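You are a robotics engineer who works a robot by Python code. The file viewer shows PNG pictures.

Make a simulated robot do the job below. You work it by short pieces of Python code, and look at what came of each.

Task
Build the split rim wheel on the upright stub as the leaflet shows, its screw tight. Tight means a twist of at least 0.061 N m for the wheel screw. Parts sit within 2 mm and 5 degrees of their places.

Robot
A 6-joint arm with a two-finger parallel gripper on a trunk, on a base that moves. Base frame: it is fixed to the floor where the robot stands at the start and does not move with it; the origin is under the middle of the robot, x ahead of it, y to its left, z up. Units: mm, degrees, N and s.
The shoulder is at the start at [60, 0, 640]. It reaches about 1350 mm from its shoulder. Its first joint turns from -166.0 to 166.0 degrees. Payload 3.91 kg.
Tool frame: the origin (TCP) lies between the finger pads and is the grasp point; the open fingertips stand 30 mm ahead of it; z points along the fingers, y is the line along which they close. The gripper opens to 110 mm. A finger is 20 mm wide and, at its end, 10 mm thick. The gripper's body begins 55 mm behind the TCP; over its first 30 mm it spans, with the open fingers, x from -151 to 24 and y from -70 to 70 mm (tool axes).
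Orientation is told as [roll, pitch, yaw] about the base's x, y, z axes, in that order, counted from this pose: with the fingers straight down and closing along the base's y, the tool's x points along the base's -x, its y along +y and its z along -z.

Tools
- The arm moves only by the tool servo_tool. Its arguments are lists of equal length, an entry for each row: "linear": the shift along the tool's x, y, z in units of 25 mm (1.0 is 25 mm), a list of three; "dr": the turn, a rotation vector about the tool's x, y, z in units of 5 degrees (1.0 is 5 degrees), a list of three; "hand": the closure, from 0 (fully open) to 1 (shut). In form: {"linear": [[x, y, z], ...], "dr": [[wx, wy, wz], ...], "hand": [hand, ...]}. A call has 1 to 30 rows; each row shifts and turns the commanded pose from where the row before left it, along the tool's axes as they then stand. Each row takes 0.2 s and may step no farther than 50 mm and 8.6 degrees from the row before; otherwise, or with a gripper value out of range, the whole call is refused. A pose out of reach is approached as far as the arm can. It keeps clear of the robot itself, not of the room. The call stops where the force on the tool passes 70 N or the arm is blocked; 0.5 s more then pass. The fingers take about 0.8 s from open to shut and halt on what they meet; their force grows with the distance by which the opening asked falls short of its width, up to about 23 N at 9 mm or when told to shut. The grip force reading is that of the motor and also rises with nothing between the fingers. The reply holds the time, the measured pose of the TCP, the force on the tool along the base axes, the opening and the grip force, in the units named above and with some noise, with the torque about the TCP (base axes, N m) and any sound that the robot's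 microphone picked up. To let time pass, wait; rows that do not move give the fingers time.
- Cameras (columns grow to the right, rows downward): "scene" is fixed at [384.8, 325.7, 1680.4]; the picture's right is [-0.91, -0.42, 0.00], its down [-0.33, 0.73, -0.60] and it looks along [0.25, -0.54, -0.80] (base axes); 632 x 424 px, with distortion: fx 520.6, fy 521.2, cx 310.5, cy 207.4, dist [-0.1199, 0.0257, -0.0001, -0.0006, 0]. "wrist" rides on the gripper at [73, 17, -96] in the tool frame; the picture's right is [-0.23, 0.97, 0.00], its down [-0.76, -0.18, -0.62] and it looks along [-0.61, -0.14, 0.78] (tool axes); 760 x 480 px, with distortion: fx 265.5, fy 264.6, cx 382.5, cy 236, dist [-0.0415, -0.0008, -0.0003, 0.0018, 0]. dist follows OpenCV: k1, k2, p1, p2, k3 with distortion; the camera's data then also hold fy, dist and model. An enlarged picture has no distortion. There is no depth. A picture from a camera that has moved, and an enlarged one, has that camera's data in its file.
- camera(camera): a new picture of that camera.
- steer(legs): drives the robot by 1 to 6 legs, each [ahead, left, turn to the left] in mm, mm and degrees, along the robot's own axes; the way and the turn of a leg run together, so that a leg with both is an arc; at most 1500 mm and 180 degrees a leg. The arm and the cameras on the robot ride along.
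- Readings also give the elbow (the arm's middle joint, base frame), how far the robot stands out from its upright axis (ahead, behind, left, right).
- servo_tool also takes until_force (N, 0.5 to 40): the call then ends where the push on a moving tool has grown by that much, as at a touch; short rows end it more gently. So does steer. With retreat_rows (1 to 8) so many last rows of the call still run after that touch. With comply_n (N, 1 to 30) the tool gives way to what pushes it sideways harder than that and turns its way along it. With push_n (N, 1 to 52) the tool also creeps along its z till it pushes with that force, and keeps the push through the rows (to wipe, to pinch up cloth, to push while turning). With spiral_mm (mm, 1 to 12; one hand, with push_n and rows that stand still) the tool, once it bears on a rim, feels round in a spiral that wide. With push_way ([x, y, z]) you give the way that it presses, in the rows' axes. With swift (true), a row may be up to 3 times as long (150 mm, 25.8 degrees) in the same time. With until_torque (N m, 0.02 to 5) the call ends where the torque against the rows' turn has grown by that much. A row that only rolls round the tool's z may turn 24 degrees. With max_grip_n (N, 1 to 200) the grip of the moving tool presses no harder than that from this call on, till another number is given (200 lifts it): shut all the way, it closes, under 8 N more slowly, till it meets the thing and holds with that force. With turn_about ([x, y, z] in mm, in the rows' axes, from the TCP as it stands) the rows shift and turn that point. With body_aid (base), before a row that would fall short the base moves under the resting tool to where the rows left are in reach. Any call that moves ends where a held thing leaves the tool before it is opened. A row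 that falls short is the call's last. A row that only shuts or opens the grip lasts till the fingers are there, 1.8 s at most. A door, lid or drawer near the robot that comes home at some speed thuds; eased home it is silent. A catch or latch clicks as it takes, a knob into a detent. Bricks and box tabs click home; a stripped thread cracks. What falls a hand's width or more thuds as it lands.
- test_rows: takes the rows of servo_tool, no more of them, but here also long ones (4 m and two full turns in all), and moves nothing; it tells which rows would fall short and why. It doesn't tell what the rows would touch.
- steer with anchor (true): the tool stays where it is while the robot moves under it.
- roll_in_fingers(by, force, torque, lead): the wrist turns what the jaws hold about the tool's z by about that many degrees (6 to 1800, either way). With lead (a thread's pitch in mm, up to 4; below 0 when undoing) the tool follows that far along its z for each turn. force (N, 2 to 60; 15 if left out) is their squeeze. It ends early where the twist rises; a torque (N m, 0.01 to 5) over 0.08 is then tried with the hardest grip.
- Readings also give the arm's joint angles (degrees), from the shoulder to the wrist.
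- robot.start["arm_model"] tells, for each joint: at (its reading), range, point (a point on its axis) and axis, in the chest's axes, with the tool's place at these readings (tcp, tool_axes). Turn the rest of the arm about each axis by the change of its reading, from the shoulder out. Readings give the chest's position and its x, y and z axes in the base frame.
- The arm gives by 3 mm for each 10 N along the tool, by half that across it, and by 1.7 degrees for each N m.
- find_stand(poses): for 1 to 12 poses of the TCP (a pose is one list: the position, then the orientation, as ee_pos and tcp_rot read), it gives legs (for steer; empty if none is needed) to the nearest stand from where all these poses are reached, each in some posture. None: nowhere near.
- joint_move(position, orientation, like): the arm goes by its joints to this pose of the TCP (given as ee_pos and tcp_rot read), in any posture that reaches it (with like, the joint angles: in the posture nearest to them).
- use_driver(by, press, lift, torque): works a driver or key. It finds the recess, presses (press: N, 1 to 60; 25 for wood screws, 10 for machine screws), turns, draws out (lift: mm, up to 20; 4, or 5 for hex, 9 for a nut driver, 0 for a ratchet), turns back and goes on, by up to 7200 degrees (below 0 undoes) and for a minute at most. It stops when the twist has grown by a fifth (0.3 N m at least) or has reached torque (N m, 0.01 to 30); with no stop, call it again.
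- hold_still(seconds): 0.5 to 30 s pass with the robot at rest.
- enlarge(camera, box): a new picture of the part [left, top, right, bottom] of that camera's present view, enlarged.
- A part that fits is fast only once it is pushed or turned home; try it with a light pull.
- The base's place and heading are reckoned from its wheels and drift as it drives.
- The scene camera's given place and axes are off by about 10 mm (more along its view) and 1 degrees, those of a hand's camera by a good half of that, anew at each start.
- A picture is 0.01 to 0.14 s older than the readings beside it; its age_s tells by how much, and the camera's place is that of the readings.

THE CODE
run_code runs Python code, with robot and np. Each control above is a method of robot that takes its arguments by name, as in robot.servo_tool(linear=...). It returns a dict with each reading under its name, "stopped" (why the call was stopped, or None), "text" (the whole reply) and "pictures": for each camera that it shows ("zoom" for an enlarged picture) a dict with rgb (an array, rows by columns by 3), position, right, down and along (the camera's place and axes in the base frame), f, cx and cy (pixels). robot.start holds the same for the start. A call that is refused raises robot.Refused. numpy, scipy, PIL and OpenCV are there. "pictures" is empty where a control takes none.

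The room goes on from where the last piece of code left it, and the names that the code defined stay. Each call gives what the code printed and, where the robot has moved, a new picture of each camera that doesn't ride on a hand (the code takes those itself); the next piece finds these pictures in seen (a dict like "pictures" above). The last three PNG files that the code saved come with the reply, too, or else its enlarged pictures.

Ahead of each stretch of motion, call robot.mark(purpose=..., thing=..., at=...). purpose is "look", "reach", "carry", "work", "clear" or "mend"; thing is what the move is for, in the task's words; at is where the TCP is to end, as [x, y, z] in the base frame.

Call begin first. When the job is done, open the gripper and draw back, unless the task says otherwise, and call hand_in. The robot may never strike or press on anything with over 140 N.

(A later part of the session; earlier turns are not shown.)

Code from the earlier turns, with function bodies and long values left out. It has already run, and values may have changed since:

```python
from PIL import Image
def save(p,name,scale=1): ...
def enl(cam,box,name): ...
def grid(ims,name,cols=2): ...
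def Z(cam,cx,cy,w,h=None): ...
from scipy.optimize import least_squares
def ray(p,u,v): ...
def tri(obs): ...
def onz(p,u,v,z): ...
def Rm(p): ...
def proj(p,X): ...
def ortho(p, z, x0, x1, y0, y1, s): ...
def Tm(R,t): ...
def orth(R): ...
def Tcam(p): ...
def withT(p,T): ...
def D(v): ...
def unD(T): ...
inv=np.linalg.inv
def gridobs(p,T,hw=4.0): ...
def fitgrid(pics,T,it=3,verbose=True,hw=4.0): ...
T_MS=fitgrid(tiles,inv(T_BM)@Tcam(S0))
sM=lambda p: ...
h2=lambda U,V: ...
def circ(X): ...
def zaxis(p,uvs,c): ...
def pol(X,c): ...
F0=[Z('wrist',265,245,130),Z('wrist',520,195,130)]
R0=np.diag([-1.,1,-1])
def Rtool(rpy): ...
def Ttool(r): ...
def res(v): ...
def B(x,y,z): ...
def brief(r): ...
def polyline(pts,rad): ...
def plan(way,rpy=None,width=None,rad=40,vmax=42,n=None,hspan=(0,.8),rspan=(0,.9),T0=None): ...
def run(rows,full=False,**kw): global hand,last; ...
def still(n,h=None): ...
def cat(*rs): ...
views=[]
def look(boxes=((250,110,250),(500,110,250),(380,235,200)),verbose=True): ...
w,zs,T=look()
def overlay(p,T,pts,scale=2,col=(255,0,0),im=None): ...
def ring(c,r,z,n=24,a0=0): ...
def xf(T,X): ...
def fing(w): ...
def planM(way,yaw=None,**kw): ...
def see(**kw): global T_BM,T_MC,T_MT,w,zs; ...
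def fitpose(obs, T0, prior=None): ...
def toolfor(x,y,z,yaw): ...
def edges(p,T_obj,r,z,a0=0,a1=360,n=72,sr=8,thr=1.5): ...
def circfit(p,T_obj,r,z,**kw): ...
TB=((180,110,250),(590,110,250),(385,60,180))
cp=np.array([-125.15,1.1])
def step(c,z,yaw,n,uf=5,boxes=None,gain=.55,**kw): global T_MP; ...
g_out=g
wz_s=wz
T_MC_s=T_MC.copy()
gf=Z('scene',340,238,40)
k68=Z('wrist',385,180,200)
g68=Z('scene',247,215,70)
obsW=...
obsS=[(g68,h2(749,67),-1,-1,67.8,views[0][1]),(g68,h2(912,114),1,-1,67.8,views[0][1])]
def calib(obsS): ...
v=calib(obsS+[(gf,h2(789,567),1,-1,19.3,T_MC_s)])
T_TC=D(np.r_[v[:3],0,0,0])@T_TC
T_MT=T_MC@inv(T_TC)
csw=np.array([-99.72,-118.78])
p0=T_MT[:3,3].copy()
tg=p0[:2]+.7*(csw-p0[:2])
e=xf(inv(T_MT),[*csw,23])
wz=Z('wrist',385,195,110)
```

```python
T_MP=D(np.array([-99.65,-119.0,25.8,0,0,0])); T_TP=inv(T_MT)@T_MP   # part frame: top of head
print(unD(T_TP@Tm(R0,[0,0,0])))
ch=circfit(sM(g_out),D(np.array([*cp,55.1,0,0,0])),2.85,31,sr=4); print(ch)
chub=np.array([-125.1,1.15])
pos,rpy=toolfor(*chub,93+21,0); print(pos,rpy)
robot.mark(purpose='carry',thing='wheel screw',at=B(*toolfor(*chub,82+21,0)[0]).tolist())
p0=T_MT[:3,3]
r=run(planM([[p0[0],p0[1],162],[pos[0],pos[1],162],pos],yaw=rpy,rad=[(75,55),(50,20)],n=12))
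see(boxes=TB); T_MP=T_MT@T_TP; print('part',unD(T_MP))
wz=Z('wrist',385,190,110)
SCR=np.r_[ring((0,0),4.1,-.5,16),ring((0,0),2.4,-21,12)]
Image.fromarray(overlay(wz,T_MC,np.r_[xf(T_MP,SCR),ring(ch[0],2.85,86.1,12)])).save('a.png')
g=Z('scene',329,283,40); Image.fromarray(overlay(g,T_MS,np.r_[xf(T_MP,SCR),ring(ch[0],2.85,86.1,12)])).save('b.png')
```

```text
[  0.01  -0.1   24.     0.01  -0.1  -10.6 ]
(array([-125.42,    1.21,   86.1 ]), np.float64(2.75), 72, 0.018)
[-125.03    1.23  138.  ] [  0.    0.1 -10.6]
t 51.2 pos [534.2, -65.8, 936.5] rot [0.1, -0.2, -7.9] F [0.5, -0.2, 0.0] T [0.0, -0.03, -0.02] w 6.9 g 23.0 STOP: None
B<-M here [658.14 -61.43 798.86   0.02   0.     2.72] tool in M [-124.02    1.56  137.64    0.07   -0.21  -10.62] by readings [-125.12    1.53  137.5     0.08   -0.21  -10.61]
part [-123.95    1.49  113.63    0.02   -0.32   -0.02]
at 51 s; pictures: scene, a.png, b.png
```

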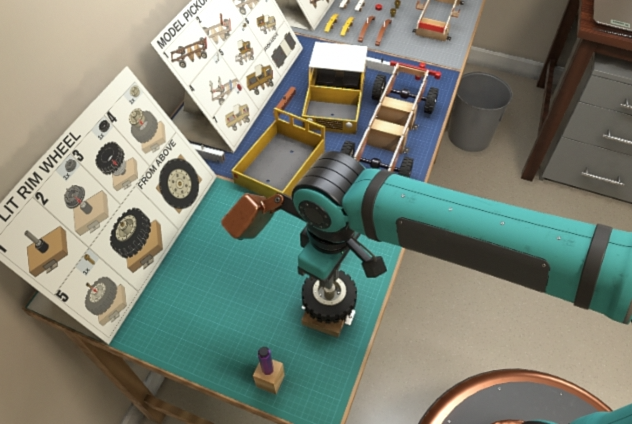

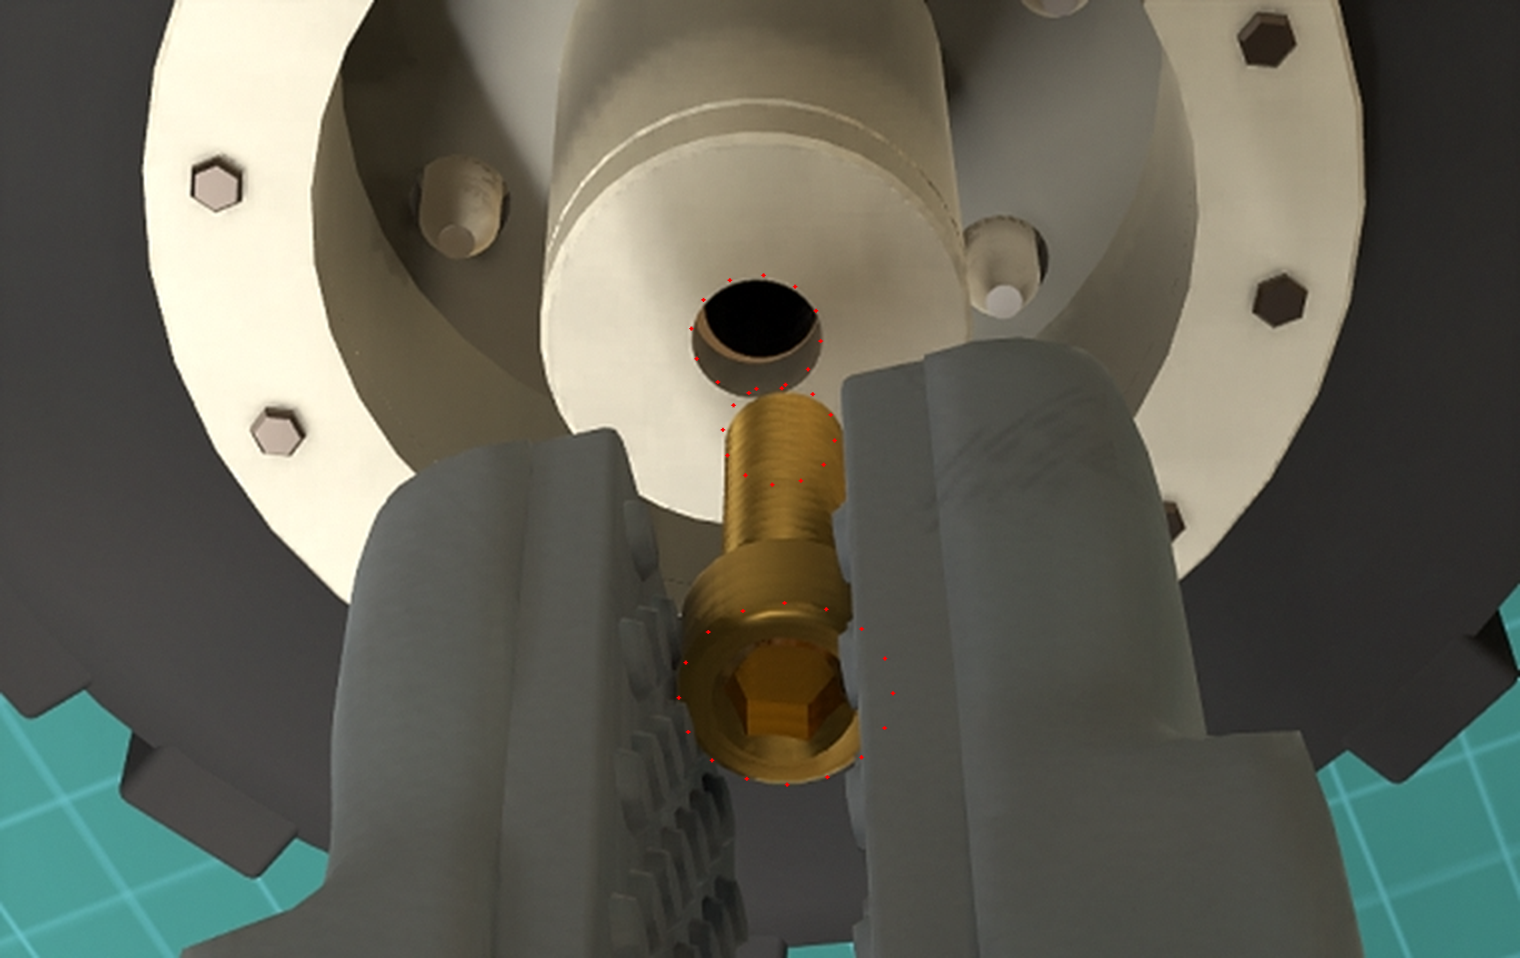

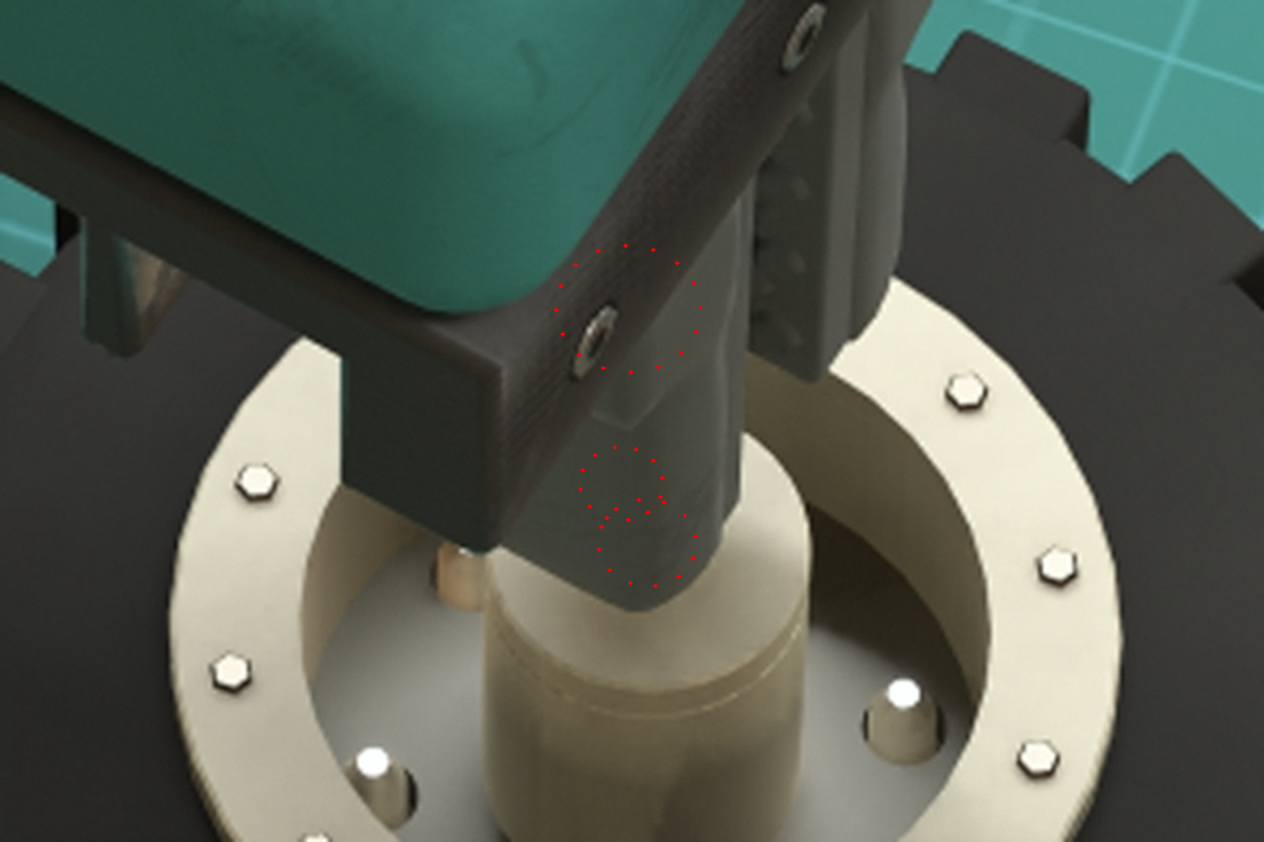

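```python
q=withT(wz,T_MC)
hc=circfit(q,D(np.array([*chub,55.1,0,0,0])),2.75,31,sr=5); print('hole',hc)
for z in (-19.5,-20,-20.5): print(z,circfit(q,T_MP@D(np.array([0,.25,0,0,0,0])),2.45,z,a0=100,a1=240,sr=6))
tipM=onz(q,*h2(785,443),T_MP[2,3]-20.3); print(tipM)
T_MP=T_MP.copy(); T_MP[:3,3]=tipM-[0,0,.7]; T_TP=inv(T_MT)@T_MP   # part frame now at the tip
chub=hc[0][:2]
r=step(chub,87.8,0,3,gain=.8)
wz=Z('wrist',385,190,110)
Image.fromarray(overlay(wz,T_MC,np.r_[xf(T_MP,ring((0,0),2.45,.7,12)),ring(chub,2.75,86.1,12)])).save('a.png')
```

```text
hole (array([-125.18,    1.14,   86.1 ]), np.float64(2.83), 72, 0.011)
-19.5 (array([-124.04,    1.82,   94.13]), np.float64(2.5), 72, 0.013)
-20 (array([-123.79,    1.73,   93.63]), np.float64(2.51), 72, 0.013)
-20.5 (array([-123.53,    1.62,   93.14]), np.float64(2.51), 72, 0.012)
[-123.71    1.74   93.33]
t 52.3 pos [534.7, -65.3, 932.8] rot [-0.2, 0.3, -7.9] F [-0.1, -0.6, 0.2] T [-0.01, -0.02, -0.03] w 6.9 g 22.6 STOP: None
B<-M here [658.84 -60.46 799.61  -0.01   0.08   2.71] tool in M [-124.42    1.03  133.01   -0.16    0.23  -10.61] by readings [-123.49    2.04  133.94   -0.17    0.32  -10.61]
PART [-124.48    1.07   88.     -0.16    0.15   -0.01]
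at 52 s; pictures: scene, a.png
```

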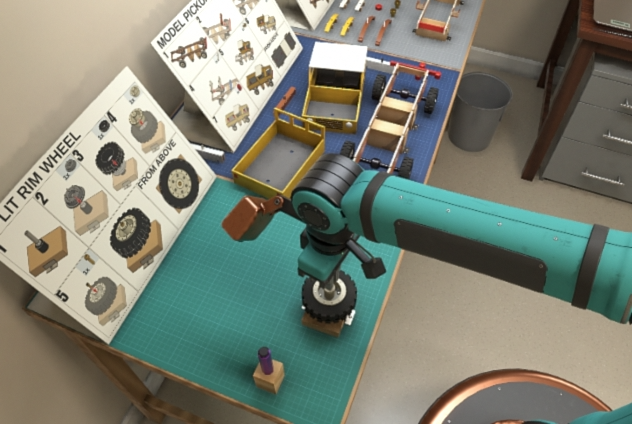

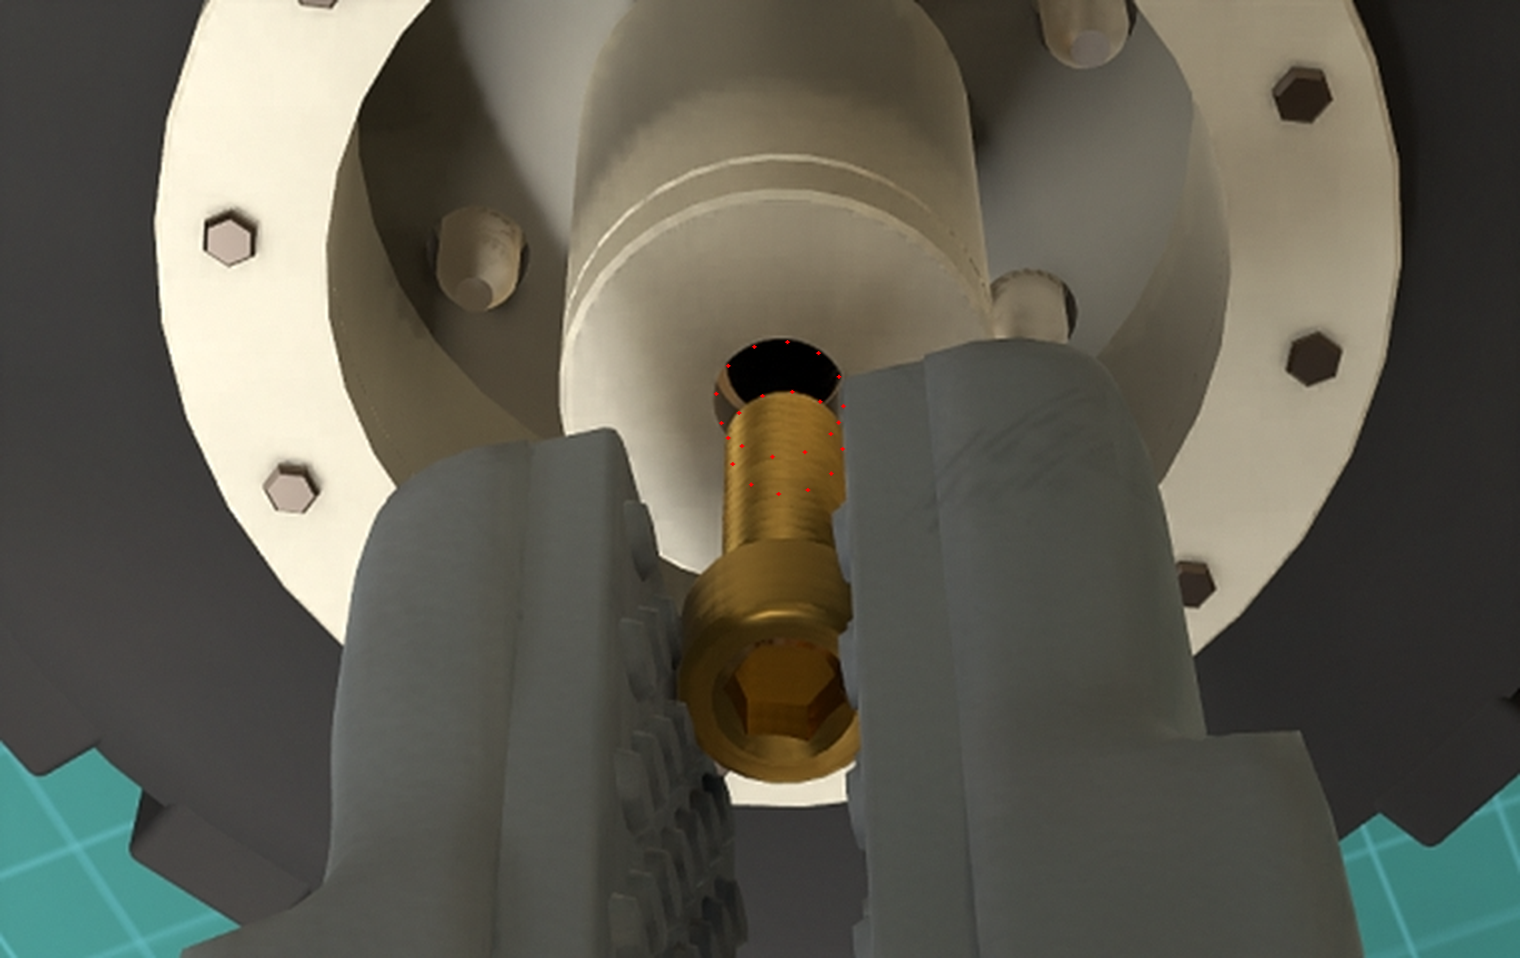

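```python
chub=np.array([-125.22,1.14])
r=step(chub,79.5,0,7,gain=.7,uf=3,full=True)
wz=Z('wrist',385,190,110)
SCR=np.r_[ring((0,0),4.1,20.5,16),ring((0,0),2.45,.7,12)]
Image.fromarray(overlay(wz,T_MC,np.r_[xf(T_MP,SCR),ring(chub,2.8,86.1,12)])).save('a.png')
```

```text
t: 54.3
ee_pos: [533.1, -66.8, 926.2]
tcp_rot: [0.0, -0.2, -7.9]
contact_force: [1.8, -0.5, 1.5]
torque: [-0.06, -0.04, -0.01]
grip_width: 6.9
grasp_force: 22.7
joint angles: [8.0, -10.8, 0.0, 116.0, 0.1, 74.6, -0.1]
elbow: [-3.4, 7.9, 1232.2]
joints allow a turn about the tool's z of: [170.0, -170.0]
robot x, y, heading: [0.4, 2.3, -0.1]
stands out: [694.0, 305.0, 305.0, 305.0]
chest position: [62.3, -0.3, 638.9]
chest axes: [[1.0, 0.0, -0.0021], [0.0, 1.0, 0.0002], [0.0021, -0.0002, 1.0]]
stopped in row 7: the force on the tool changed by as much as was asked; the commanded pose now lies on the row's line, as far along as the tool got
B<-M here [659.31 -62.02 799.43  -0.06  -0.     2.72] tool in M [-126.29    1.09  126.77    0.04   -0.19  -10.62] by readings [-126.09   -0.39  126.41   -0.02   -0.2   -10.61]
PART [-126.      1.24   81.77   -0.     -0.3    -0.02]
at 54 s; pictures: scene, a.png
```

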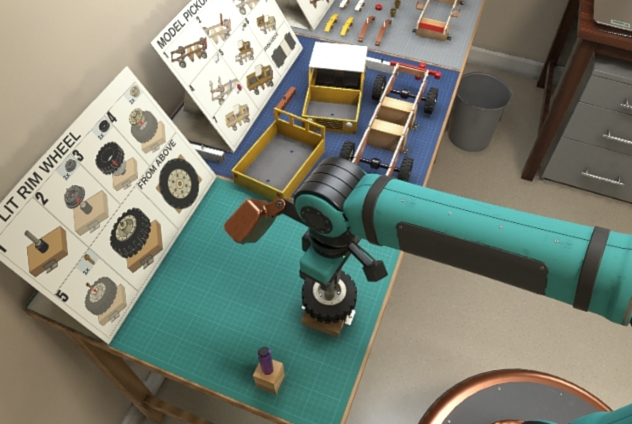

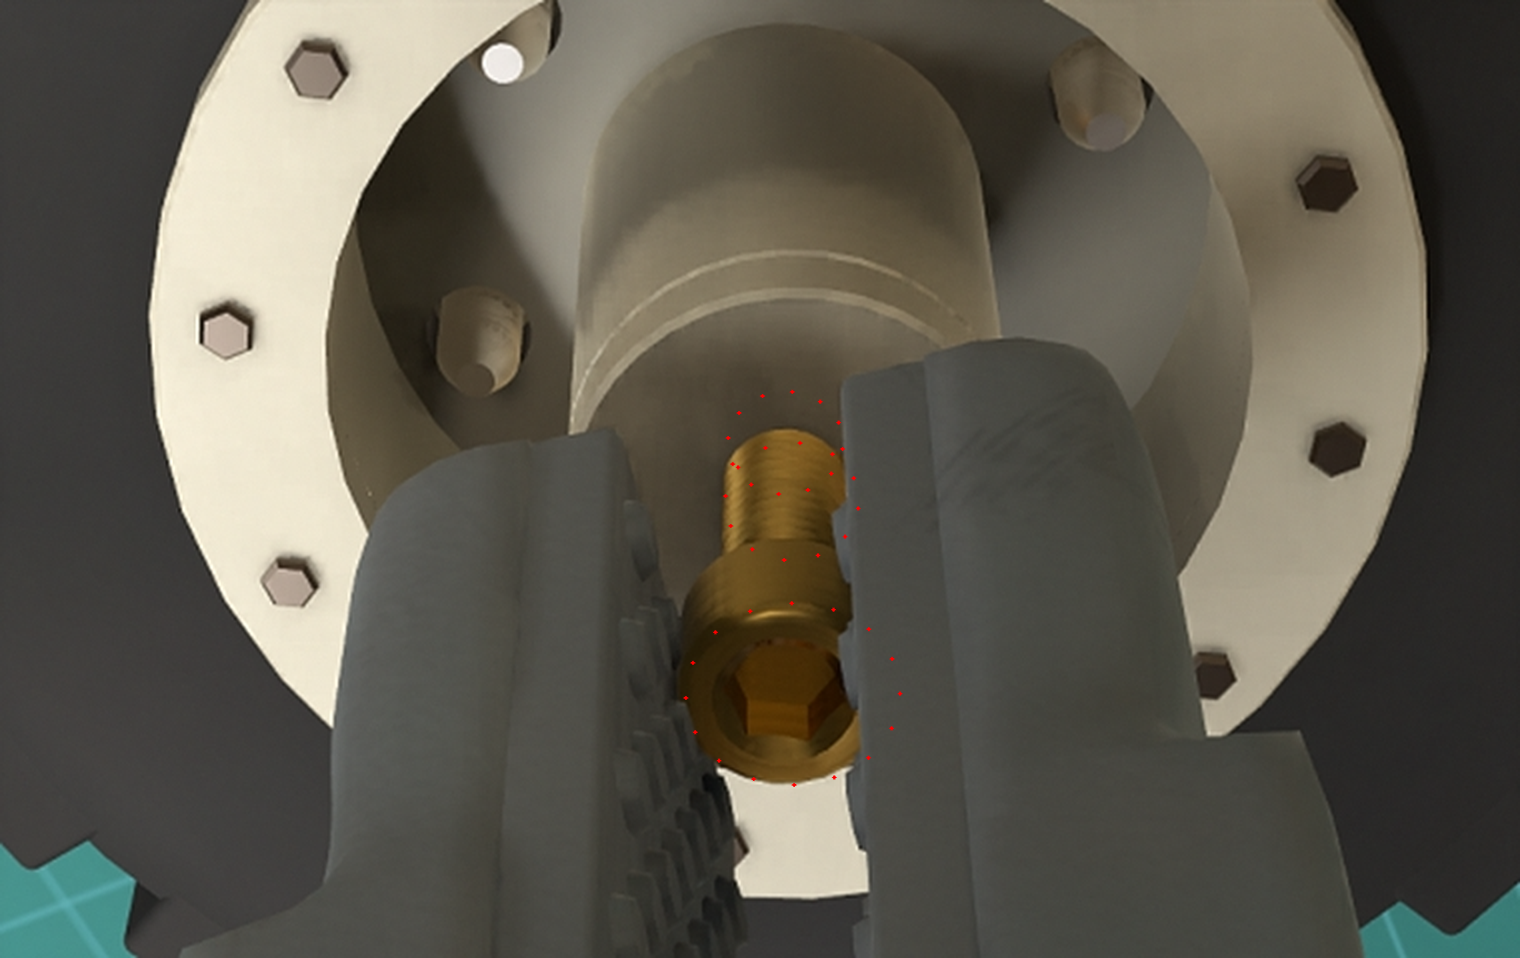

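```python
cth=np.array([-124.92,1.15])
r=step(cth,80.9,0,2,gain=.9,uf=None)
wz=Z('wrist',385,190,110)
Image.fromarray(overlay(wz,T_MC,np.r_[xf(T_MP,SCR),ring(cth,2.8,86.1,12)])).save('a.png')
```

```text
t 55.6 pos [534.3, -65.6, 925.8] rot [-0.2, 0.3, -7.9] F [-0.7, 0.9, -0.1] T [-0.01, -0.01, 0.01] w 6.9 g 23.0 STOP: None
B<-M here [659.08 -61.01 799.85   0.02   0.03   2.71] tool in M [-124.92    1.36  125.89   -0.19    0.29  -10.61] by readings [-125.04    2.23  126.37   -0.17    0.32  -10.61]
PART [-125.02    1.38   80.88   -0.18    0.2    -0.01]
at 56 s; pictures: scene, a.png
```

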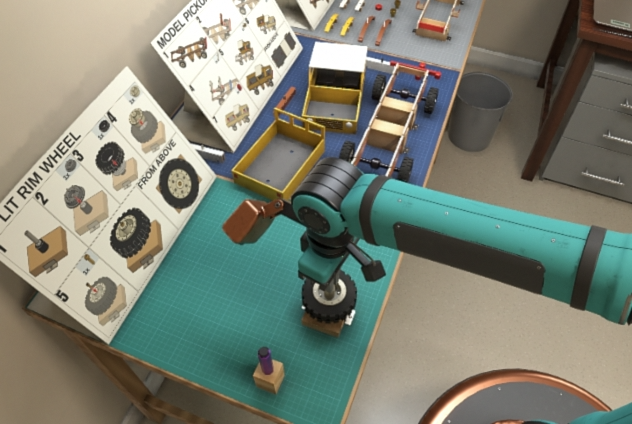

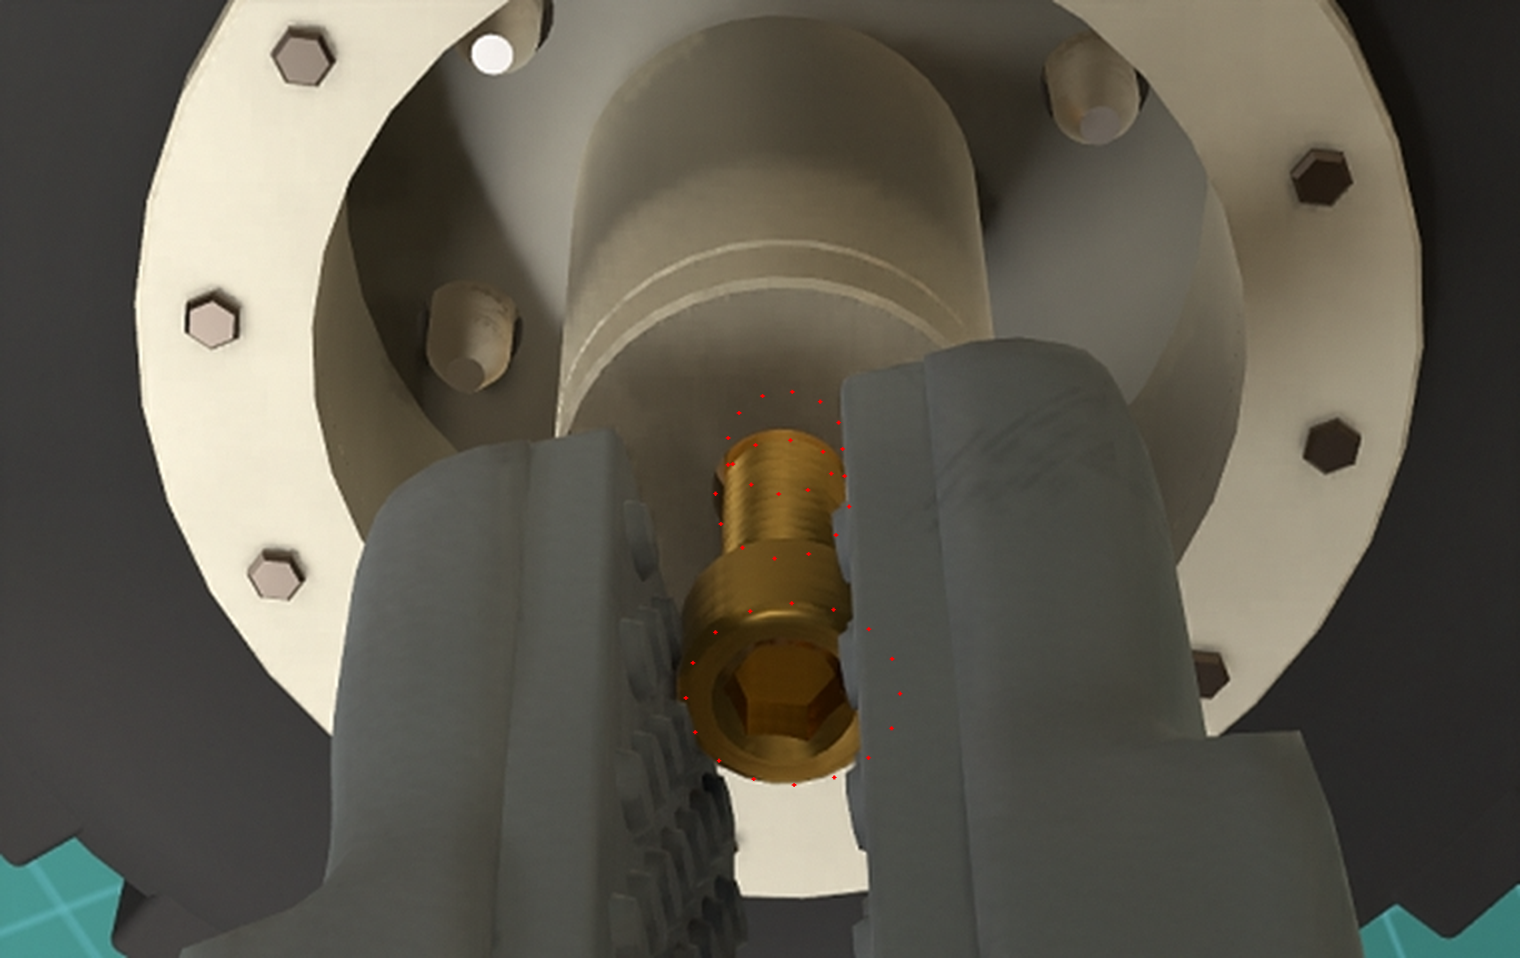

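```python
r=step(cth,75,0,6,gain=.5,uf=3,full=True)
wz=Z('wrist',385,190,110)
Image.fromarray(overlay(wz,T_MC,np.r_[xf(T_MP,SCR),ring(cth,2.8,86.1,12)])).save('a.png')
```

```text
t: 57.0
ee_pos: [534.2, -66.9, 918.8]
tcp_rot: [-0.1, 0.3, -7.9]
contact_force: [0.9, 2.0, 0.8]
torque: [0.08, 0.0, 0.01]
grip_width: 6.9
grasp_force: 23.0
joint angles: [8.0, -10.4, 0.0, 116.2, -0.1, 74.3, 0.0]
elbow: [-0.3, 10.3, 1230.7]
joints allow a turn about the tool's z of: [170.0, -170.0]
robot x, y, heading: [0.4, 2.3, -0.1]
stands out: [696.0, 305.0, 305.0, 305.0]
chest position: [62.3, -0.2, 638.9]
chest axes: [[1.0, 0.0001, -0.0022], [-0.0001, 1.0, 0.0], [0.0022, 0.0, 1.0]]
B<-M here [658.72 -61.44 798.3    0.01   0.04   2.7 ] tool in M [-124.73    0.42  120.4    -0.08    0.26  -10.6 ] by readings [-125.08    0.07  118.89   -0.07    0.31  -10.61]
PART [-124.81    0.53   75.4    -0.07    0.17    0.  ]
at 57 s; pictures: scene, a.png
```

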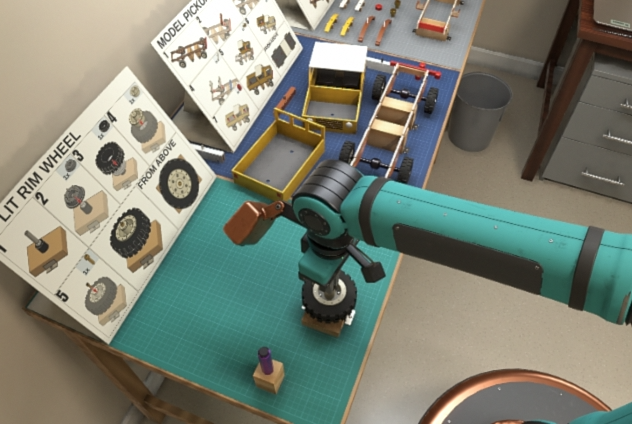

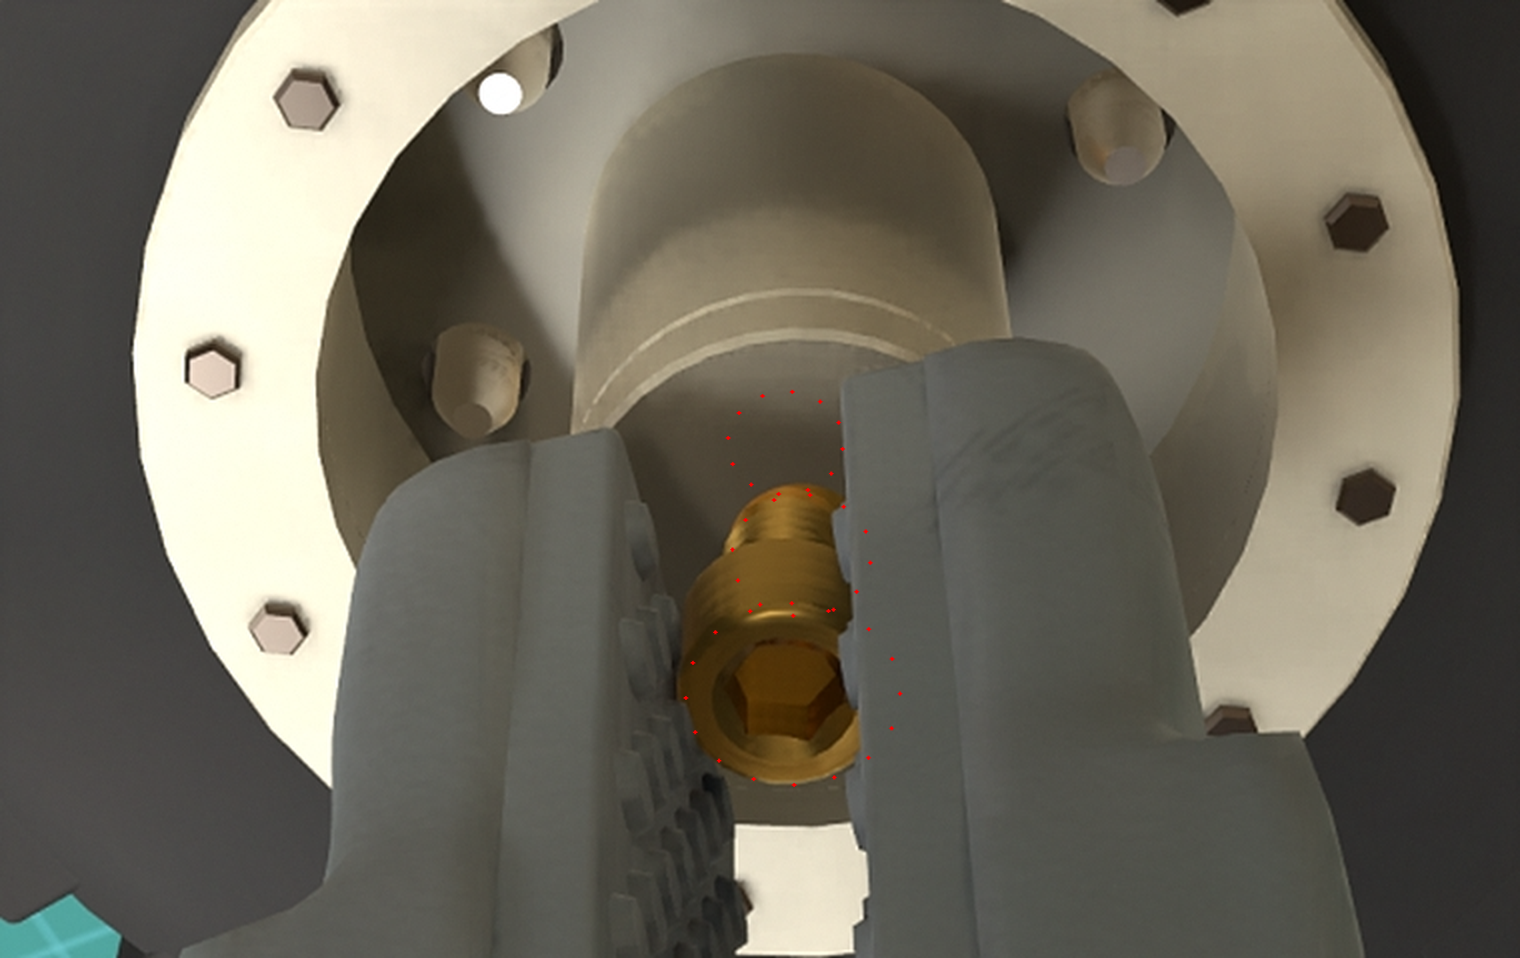

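```python
r=step(cth+[0,.1],72.3,0,4,gain=.7,uf=3,full=True)
wz=Z('wrist',385,190,110)
Image.fromarray(overlay(wz,T_MC,np.r_[xf(T_MP,SCR),ring(cth,2.8,86.1,12)])).save('a.png')
```

```text
t: 58.4
ee_pos: [534.4, -65.5, 918.0]
tcp_rot: [0.2, -0.2, -7.9]
contact_force: [3.2, -1.8, 0.4]
torque: [0.01, -0.06, 0.0]
grip_width: 6.8
grasp_force: 23.4
joint angles: [8.0, -10.5, 0.0, 116.6, 0.2, 73.6, -0.1]
elbow: [-0.9, 8.6, 1236.6]
joints allow a turn about the tool's z of: [170.0, -170.0]
robot x, y, heading: [0.4, 2.3, -0.1]
stands out: [695.0, 305.0, 305.0, 305.0]
chest position: [62.3, -0.4, 638.9]
chest axes: [[1.0, -0.0001, -0.0022], [0.0001, 1.0, 0.0002], [0.0022, -0.0002, 1.0]]
stopped in row 4: the force on the tool changed by as much as was asked; the commanded pose now lies on the row's line, as far along as the tool got
B<-M here [659.01 -60.72 799.7    0.03   0.05   2.71] tool in M [-124.79    1.18  118.2     0.16   -0.27  -10.61] by readings [-124.46    1.81  119.6     0.18   -0.22  -10.61]
PART [-124.44    1.43   73.2     0.11   -0.38   -0.01]
at 58 s; pictures: scene, a.png
```

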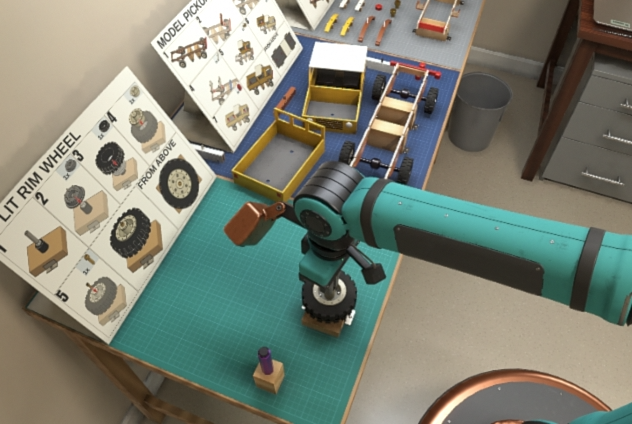

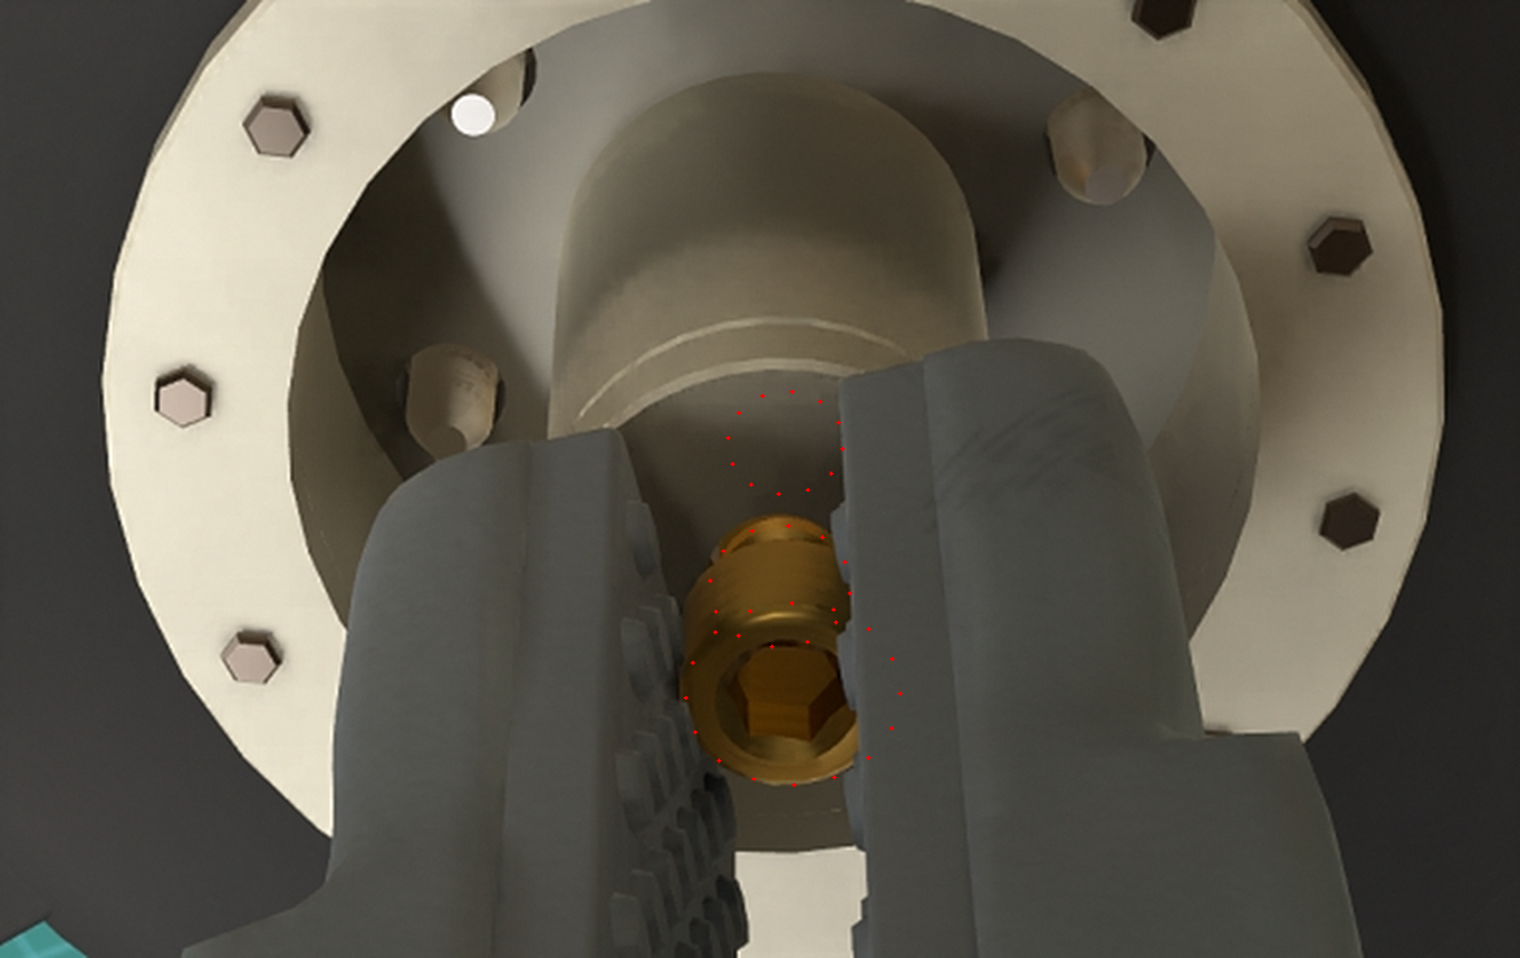

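```python
cd=np.array([-79.9,161.2])
gd=Z('scene',266,364,50); 
p0=T_MT[:3,3].copy()
robot.mark(purpose='clear',thing='wheel screw',at=B(*p0).tolist())
r=run(still(1,1-22/110))
robot.mark(purpose='reach',thing='hex driver',at=B(*cd,114).tolist())
r=run(planM([[p0[0],p0[1],195],[*cd,197],[*cd,173]],yaw=-22.5,width=38,rad=[(60,70),(60,20)],hspan=(.2,.8),rspan=(.25,.9),n=10))
see(boxes=TB)
g=Z('scene',329,287,40); save(g,'a.png',2); g_s0=g
wz=Z('wrist',385,160,200); wz_d=withT(wz,T_MC)
DR=np.r_[ring(cd,10,56,8),ring(cd,10,126,8),[[*cd,133.5]]]
Image.fromarray(overlay(wz,T_MC,DR)).save('b.png'); Image.fromarray(overlay(gd,T_MS,DR)).save('c.png')
```

```text
t 59.1 pos [534.3, -65.6, 916.6] rot [0.2, -0.1, -7.9] F [-0.9, -0.5, -0.5] T [-0.01, -0.04, 0.02] w 22.2 g 0.0 STOP: None
t 61.5 pos [573.1, 95.8, 972.6] rot [-0.3, 0.4, -19.9] F [-0.1, 0.6, 0.3] T [-0.02, -0.03, 0.01] w 38.0 g 0.1 STOP: None
B<-M here [658.83 -60.78 800.58  -0.17   0.2    2.73] tool in M [-78.8  159.97 172.21  -0.01   0.29 -22.63] by readings [-78.51 160.47 172.8   -0.22   0.45 -22.61]
at 61 s; pictures: scene, a.png, b.png, c.png
```

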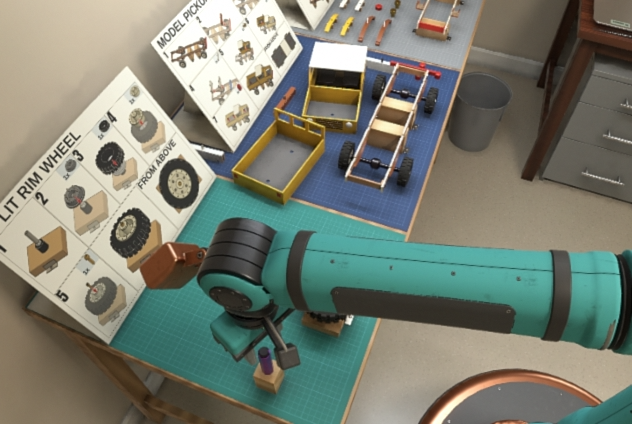

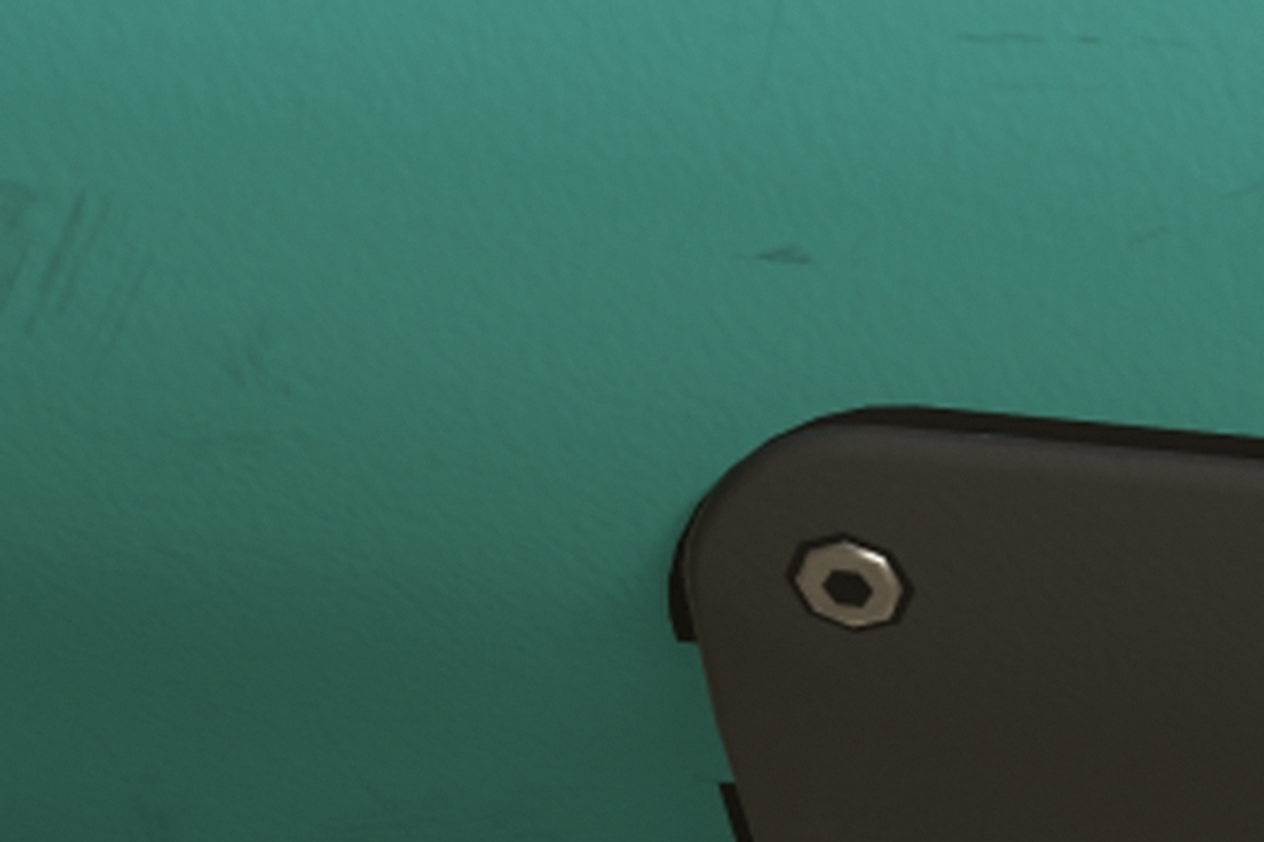

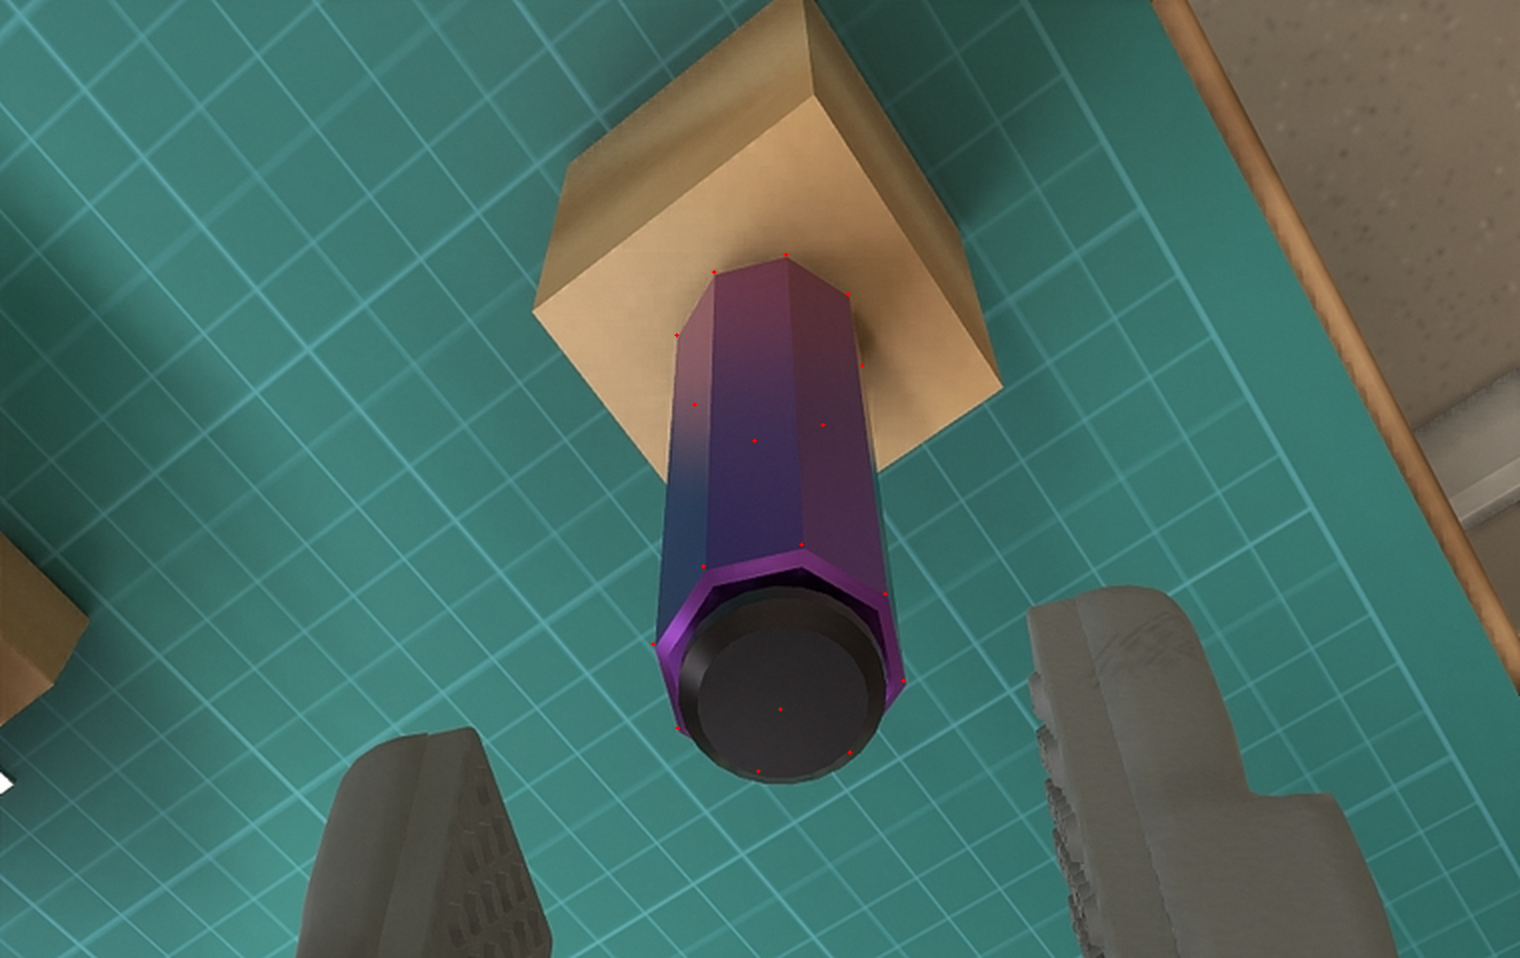

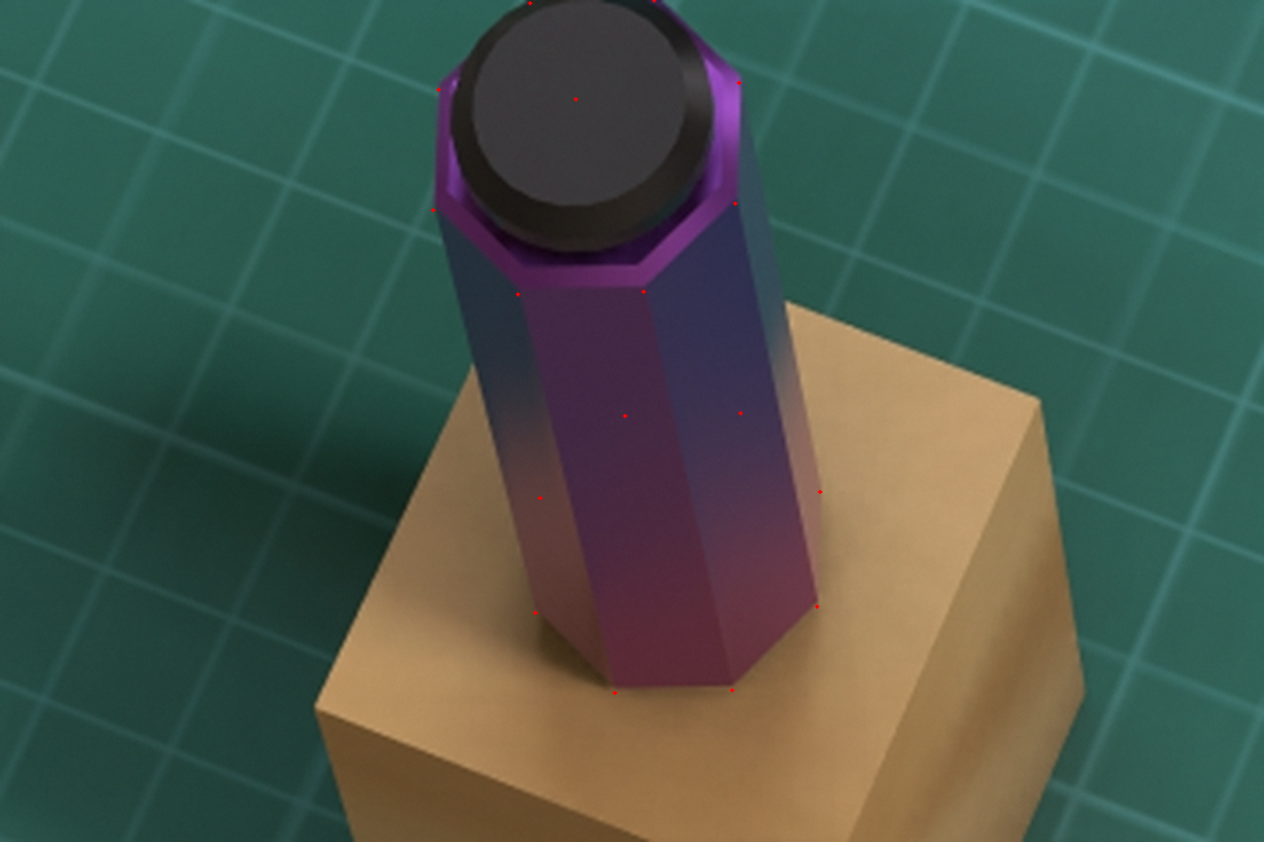

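```python
u=proj(withT(w,T_MC),[*cth,90]); ws=Z('wrist',*u,70); Image.fromarray(overlay(ws,T_MC,np.r_[ring(cth,4.1,93.7,12),ring(cth,9.3,86.1,16)])).save('a.png')
cd=np.array([-80.0,161.2])
p0=T_MT[:3,3].copy(); tg=p0[:2]+.75*(cd-p0[:2])
r=run(planM([[*tg,160],[*tg,113]],yaw=[0,.1,-22.5],n=7,rad=5,width=30)); see(boxes=TB)
e=xf(inv(T_MT),[*cd,105]); print('driver in tool',e)
if abs(e[0])<.8 and abs(e[1])<1.0:
    r=run(still(1,1.0),max_grip_n=200); see(boxes=TB)
wz=Z('wrist',385,215,260)
DR=np.r_[ring(cd,10,56.5,8),ring(cd,10,126.5,8),[[*cd,133.5]]]
Image.fromarray(overlay(wz,T_MC,DR)).save('b.png')
```

```text
t 63.2 pos [570.9, 96.2, 913.1] rot [0.0, 0.2, -19.9] F [-0.3, -0.6, -0.6] T [-0.01, 0.01, -0.01] w 28.8 g 0.1 STOP: None
B<-M here [659.36 -61.58 799.29   0.09   0.14   2.66] tool in M [-81.32 161.9  113.35  -0.03   0.04 -22.56] by readings [-80.98 160.47 112.71   0.04   0.2  -22.61]
driver in tool [-1.49 -0.13  8.35]
at 63 s; pictures: scene, a.png, b.png
```

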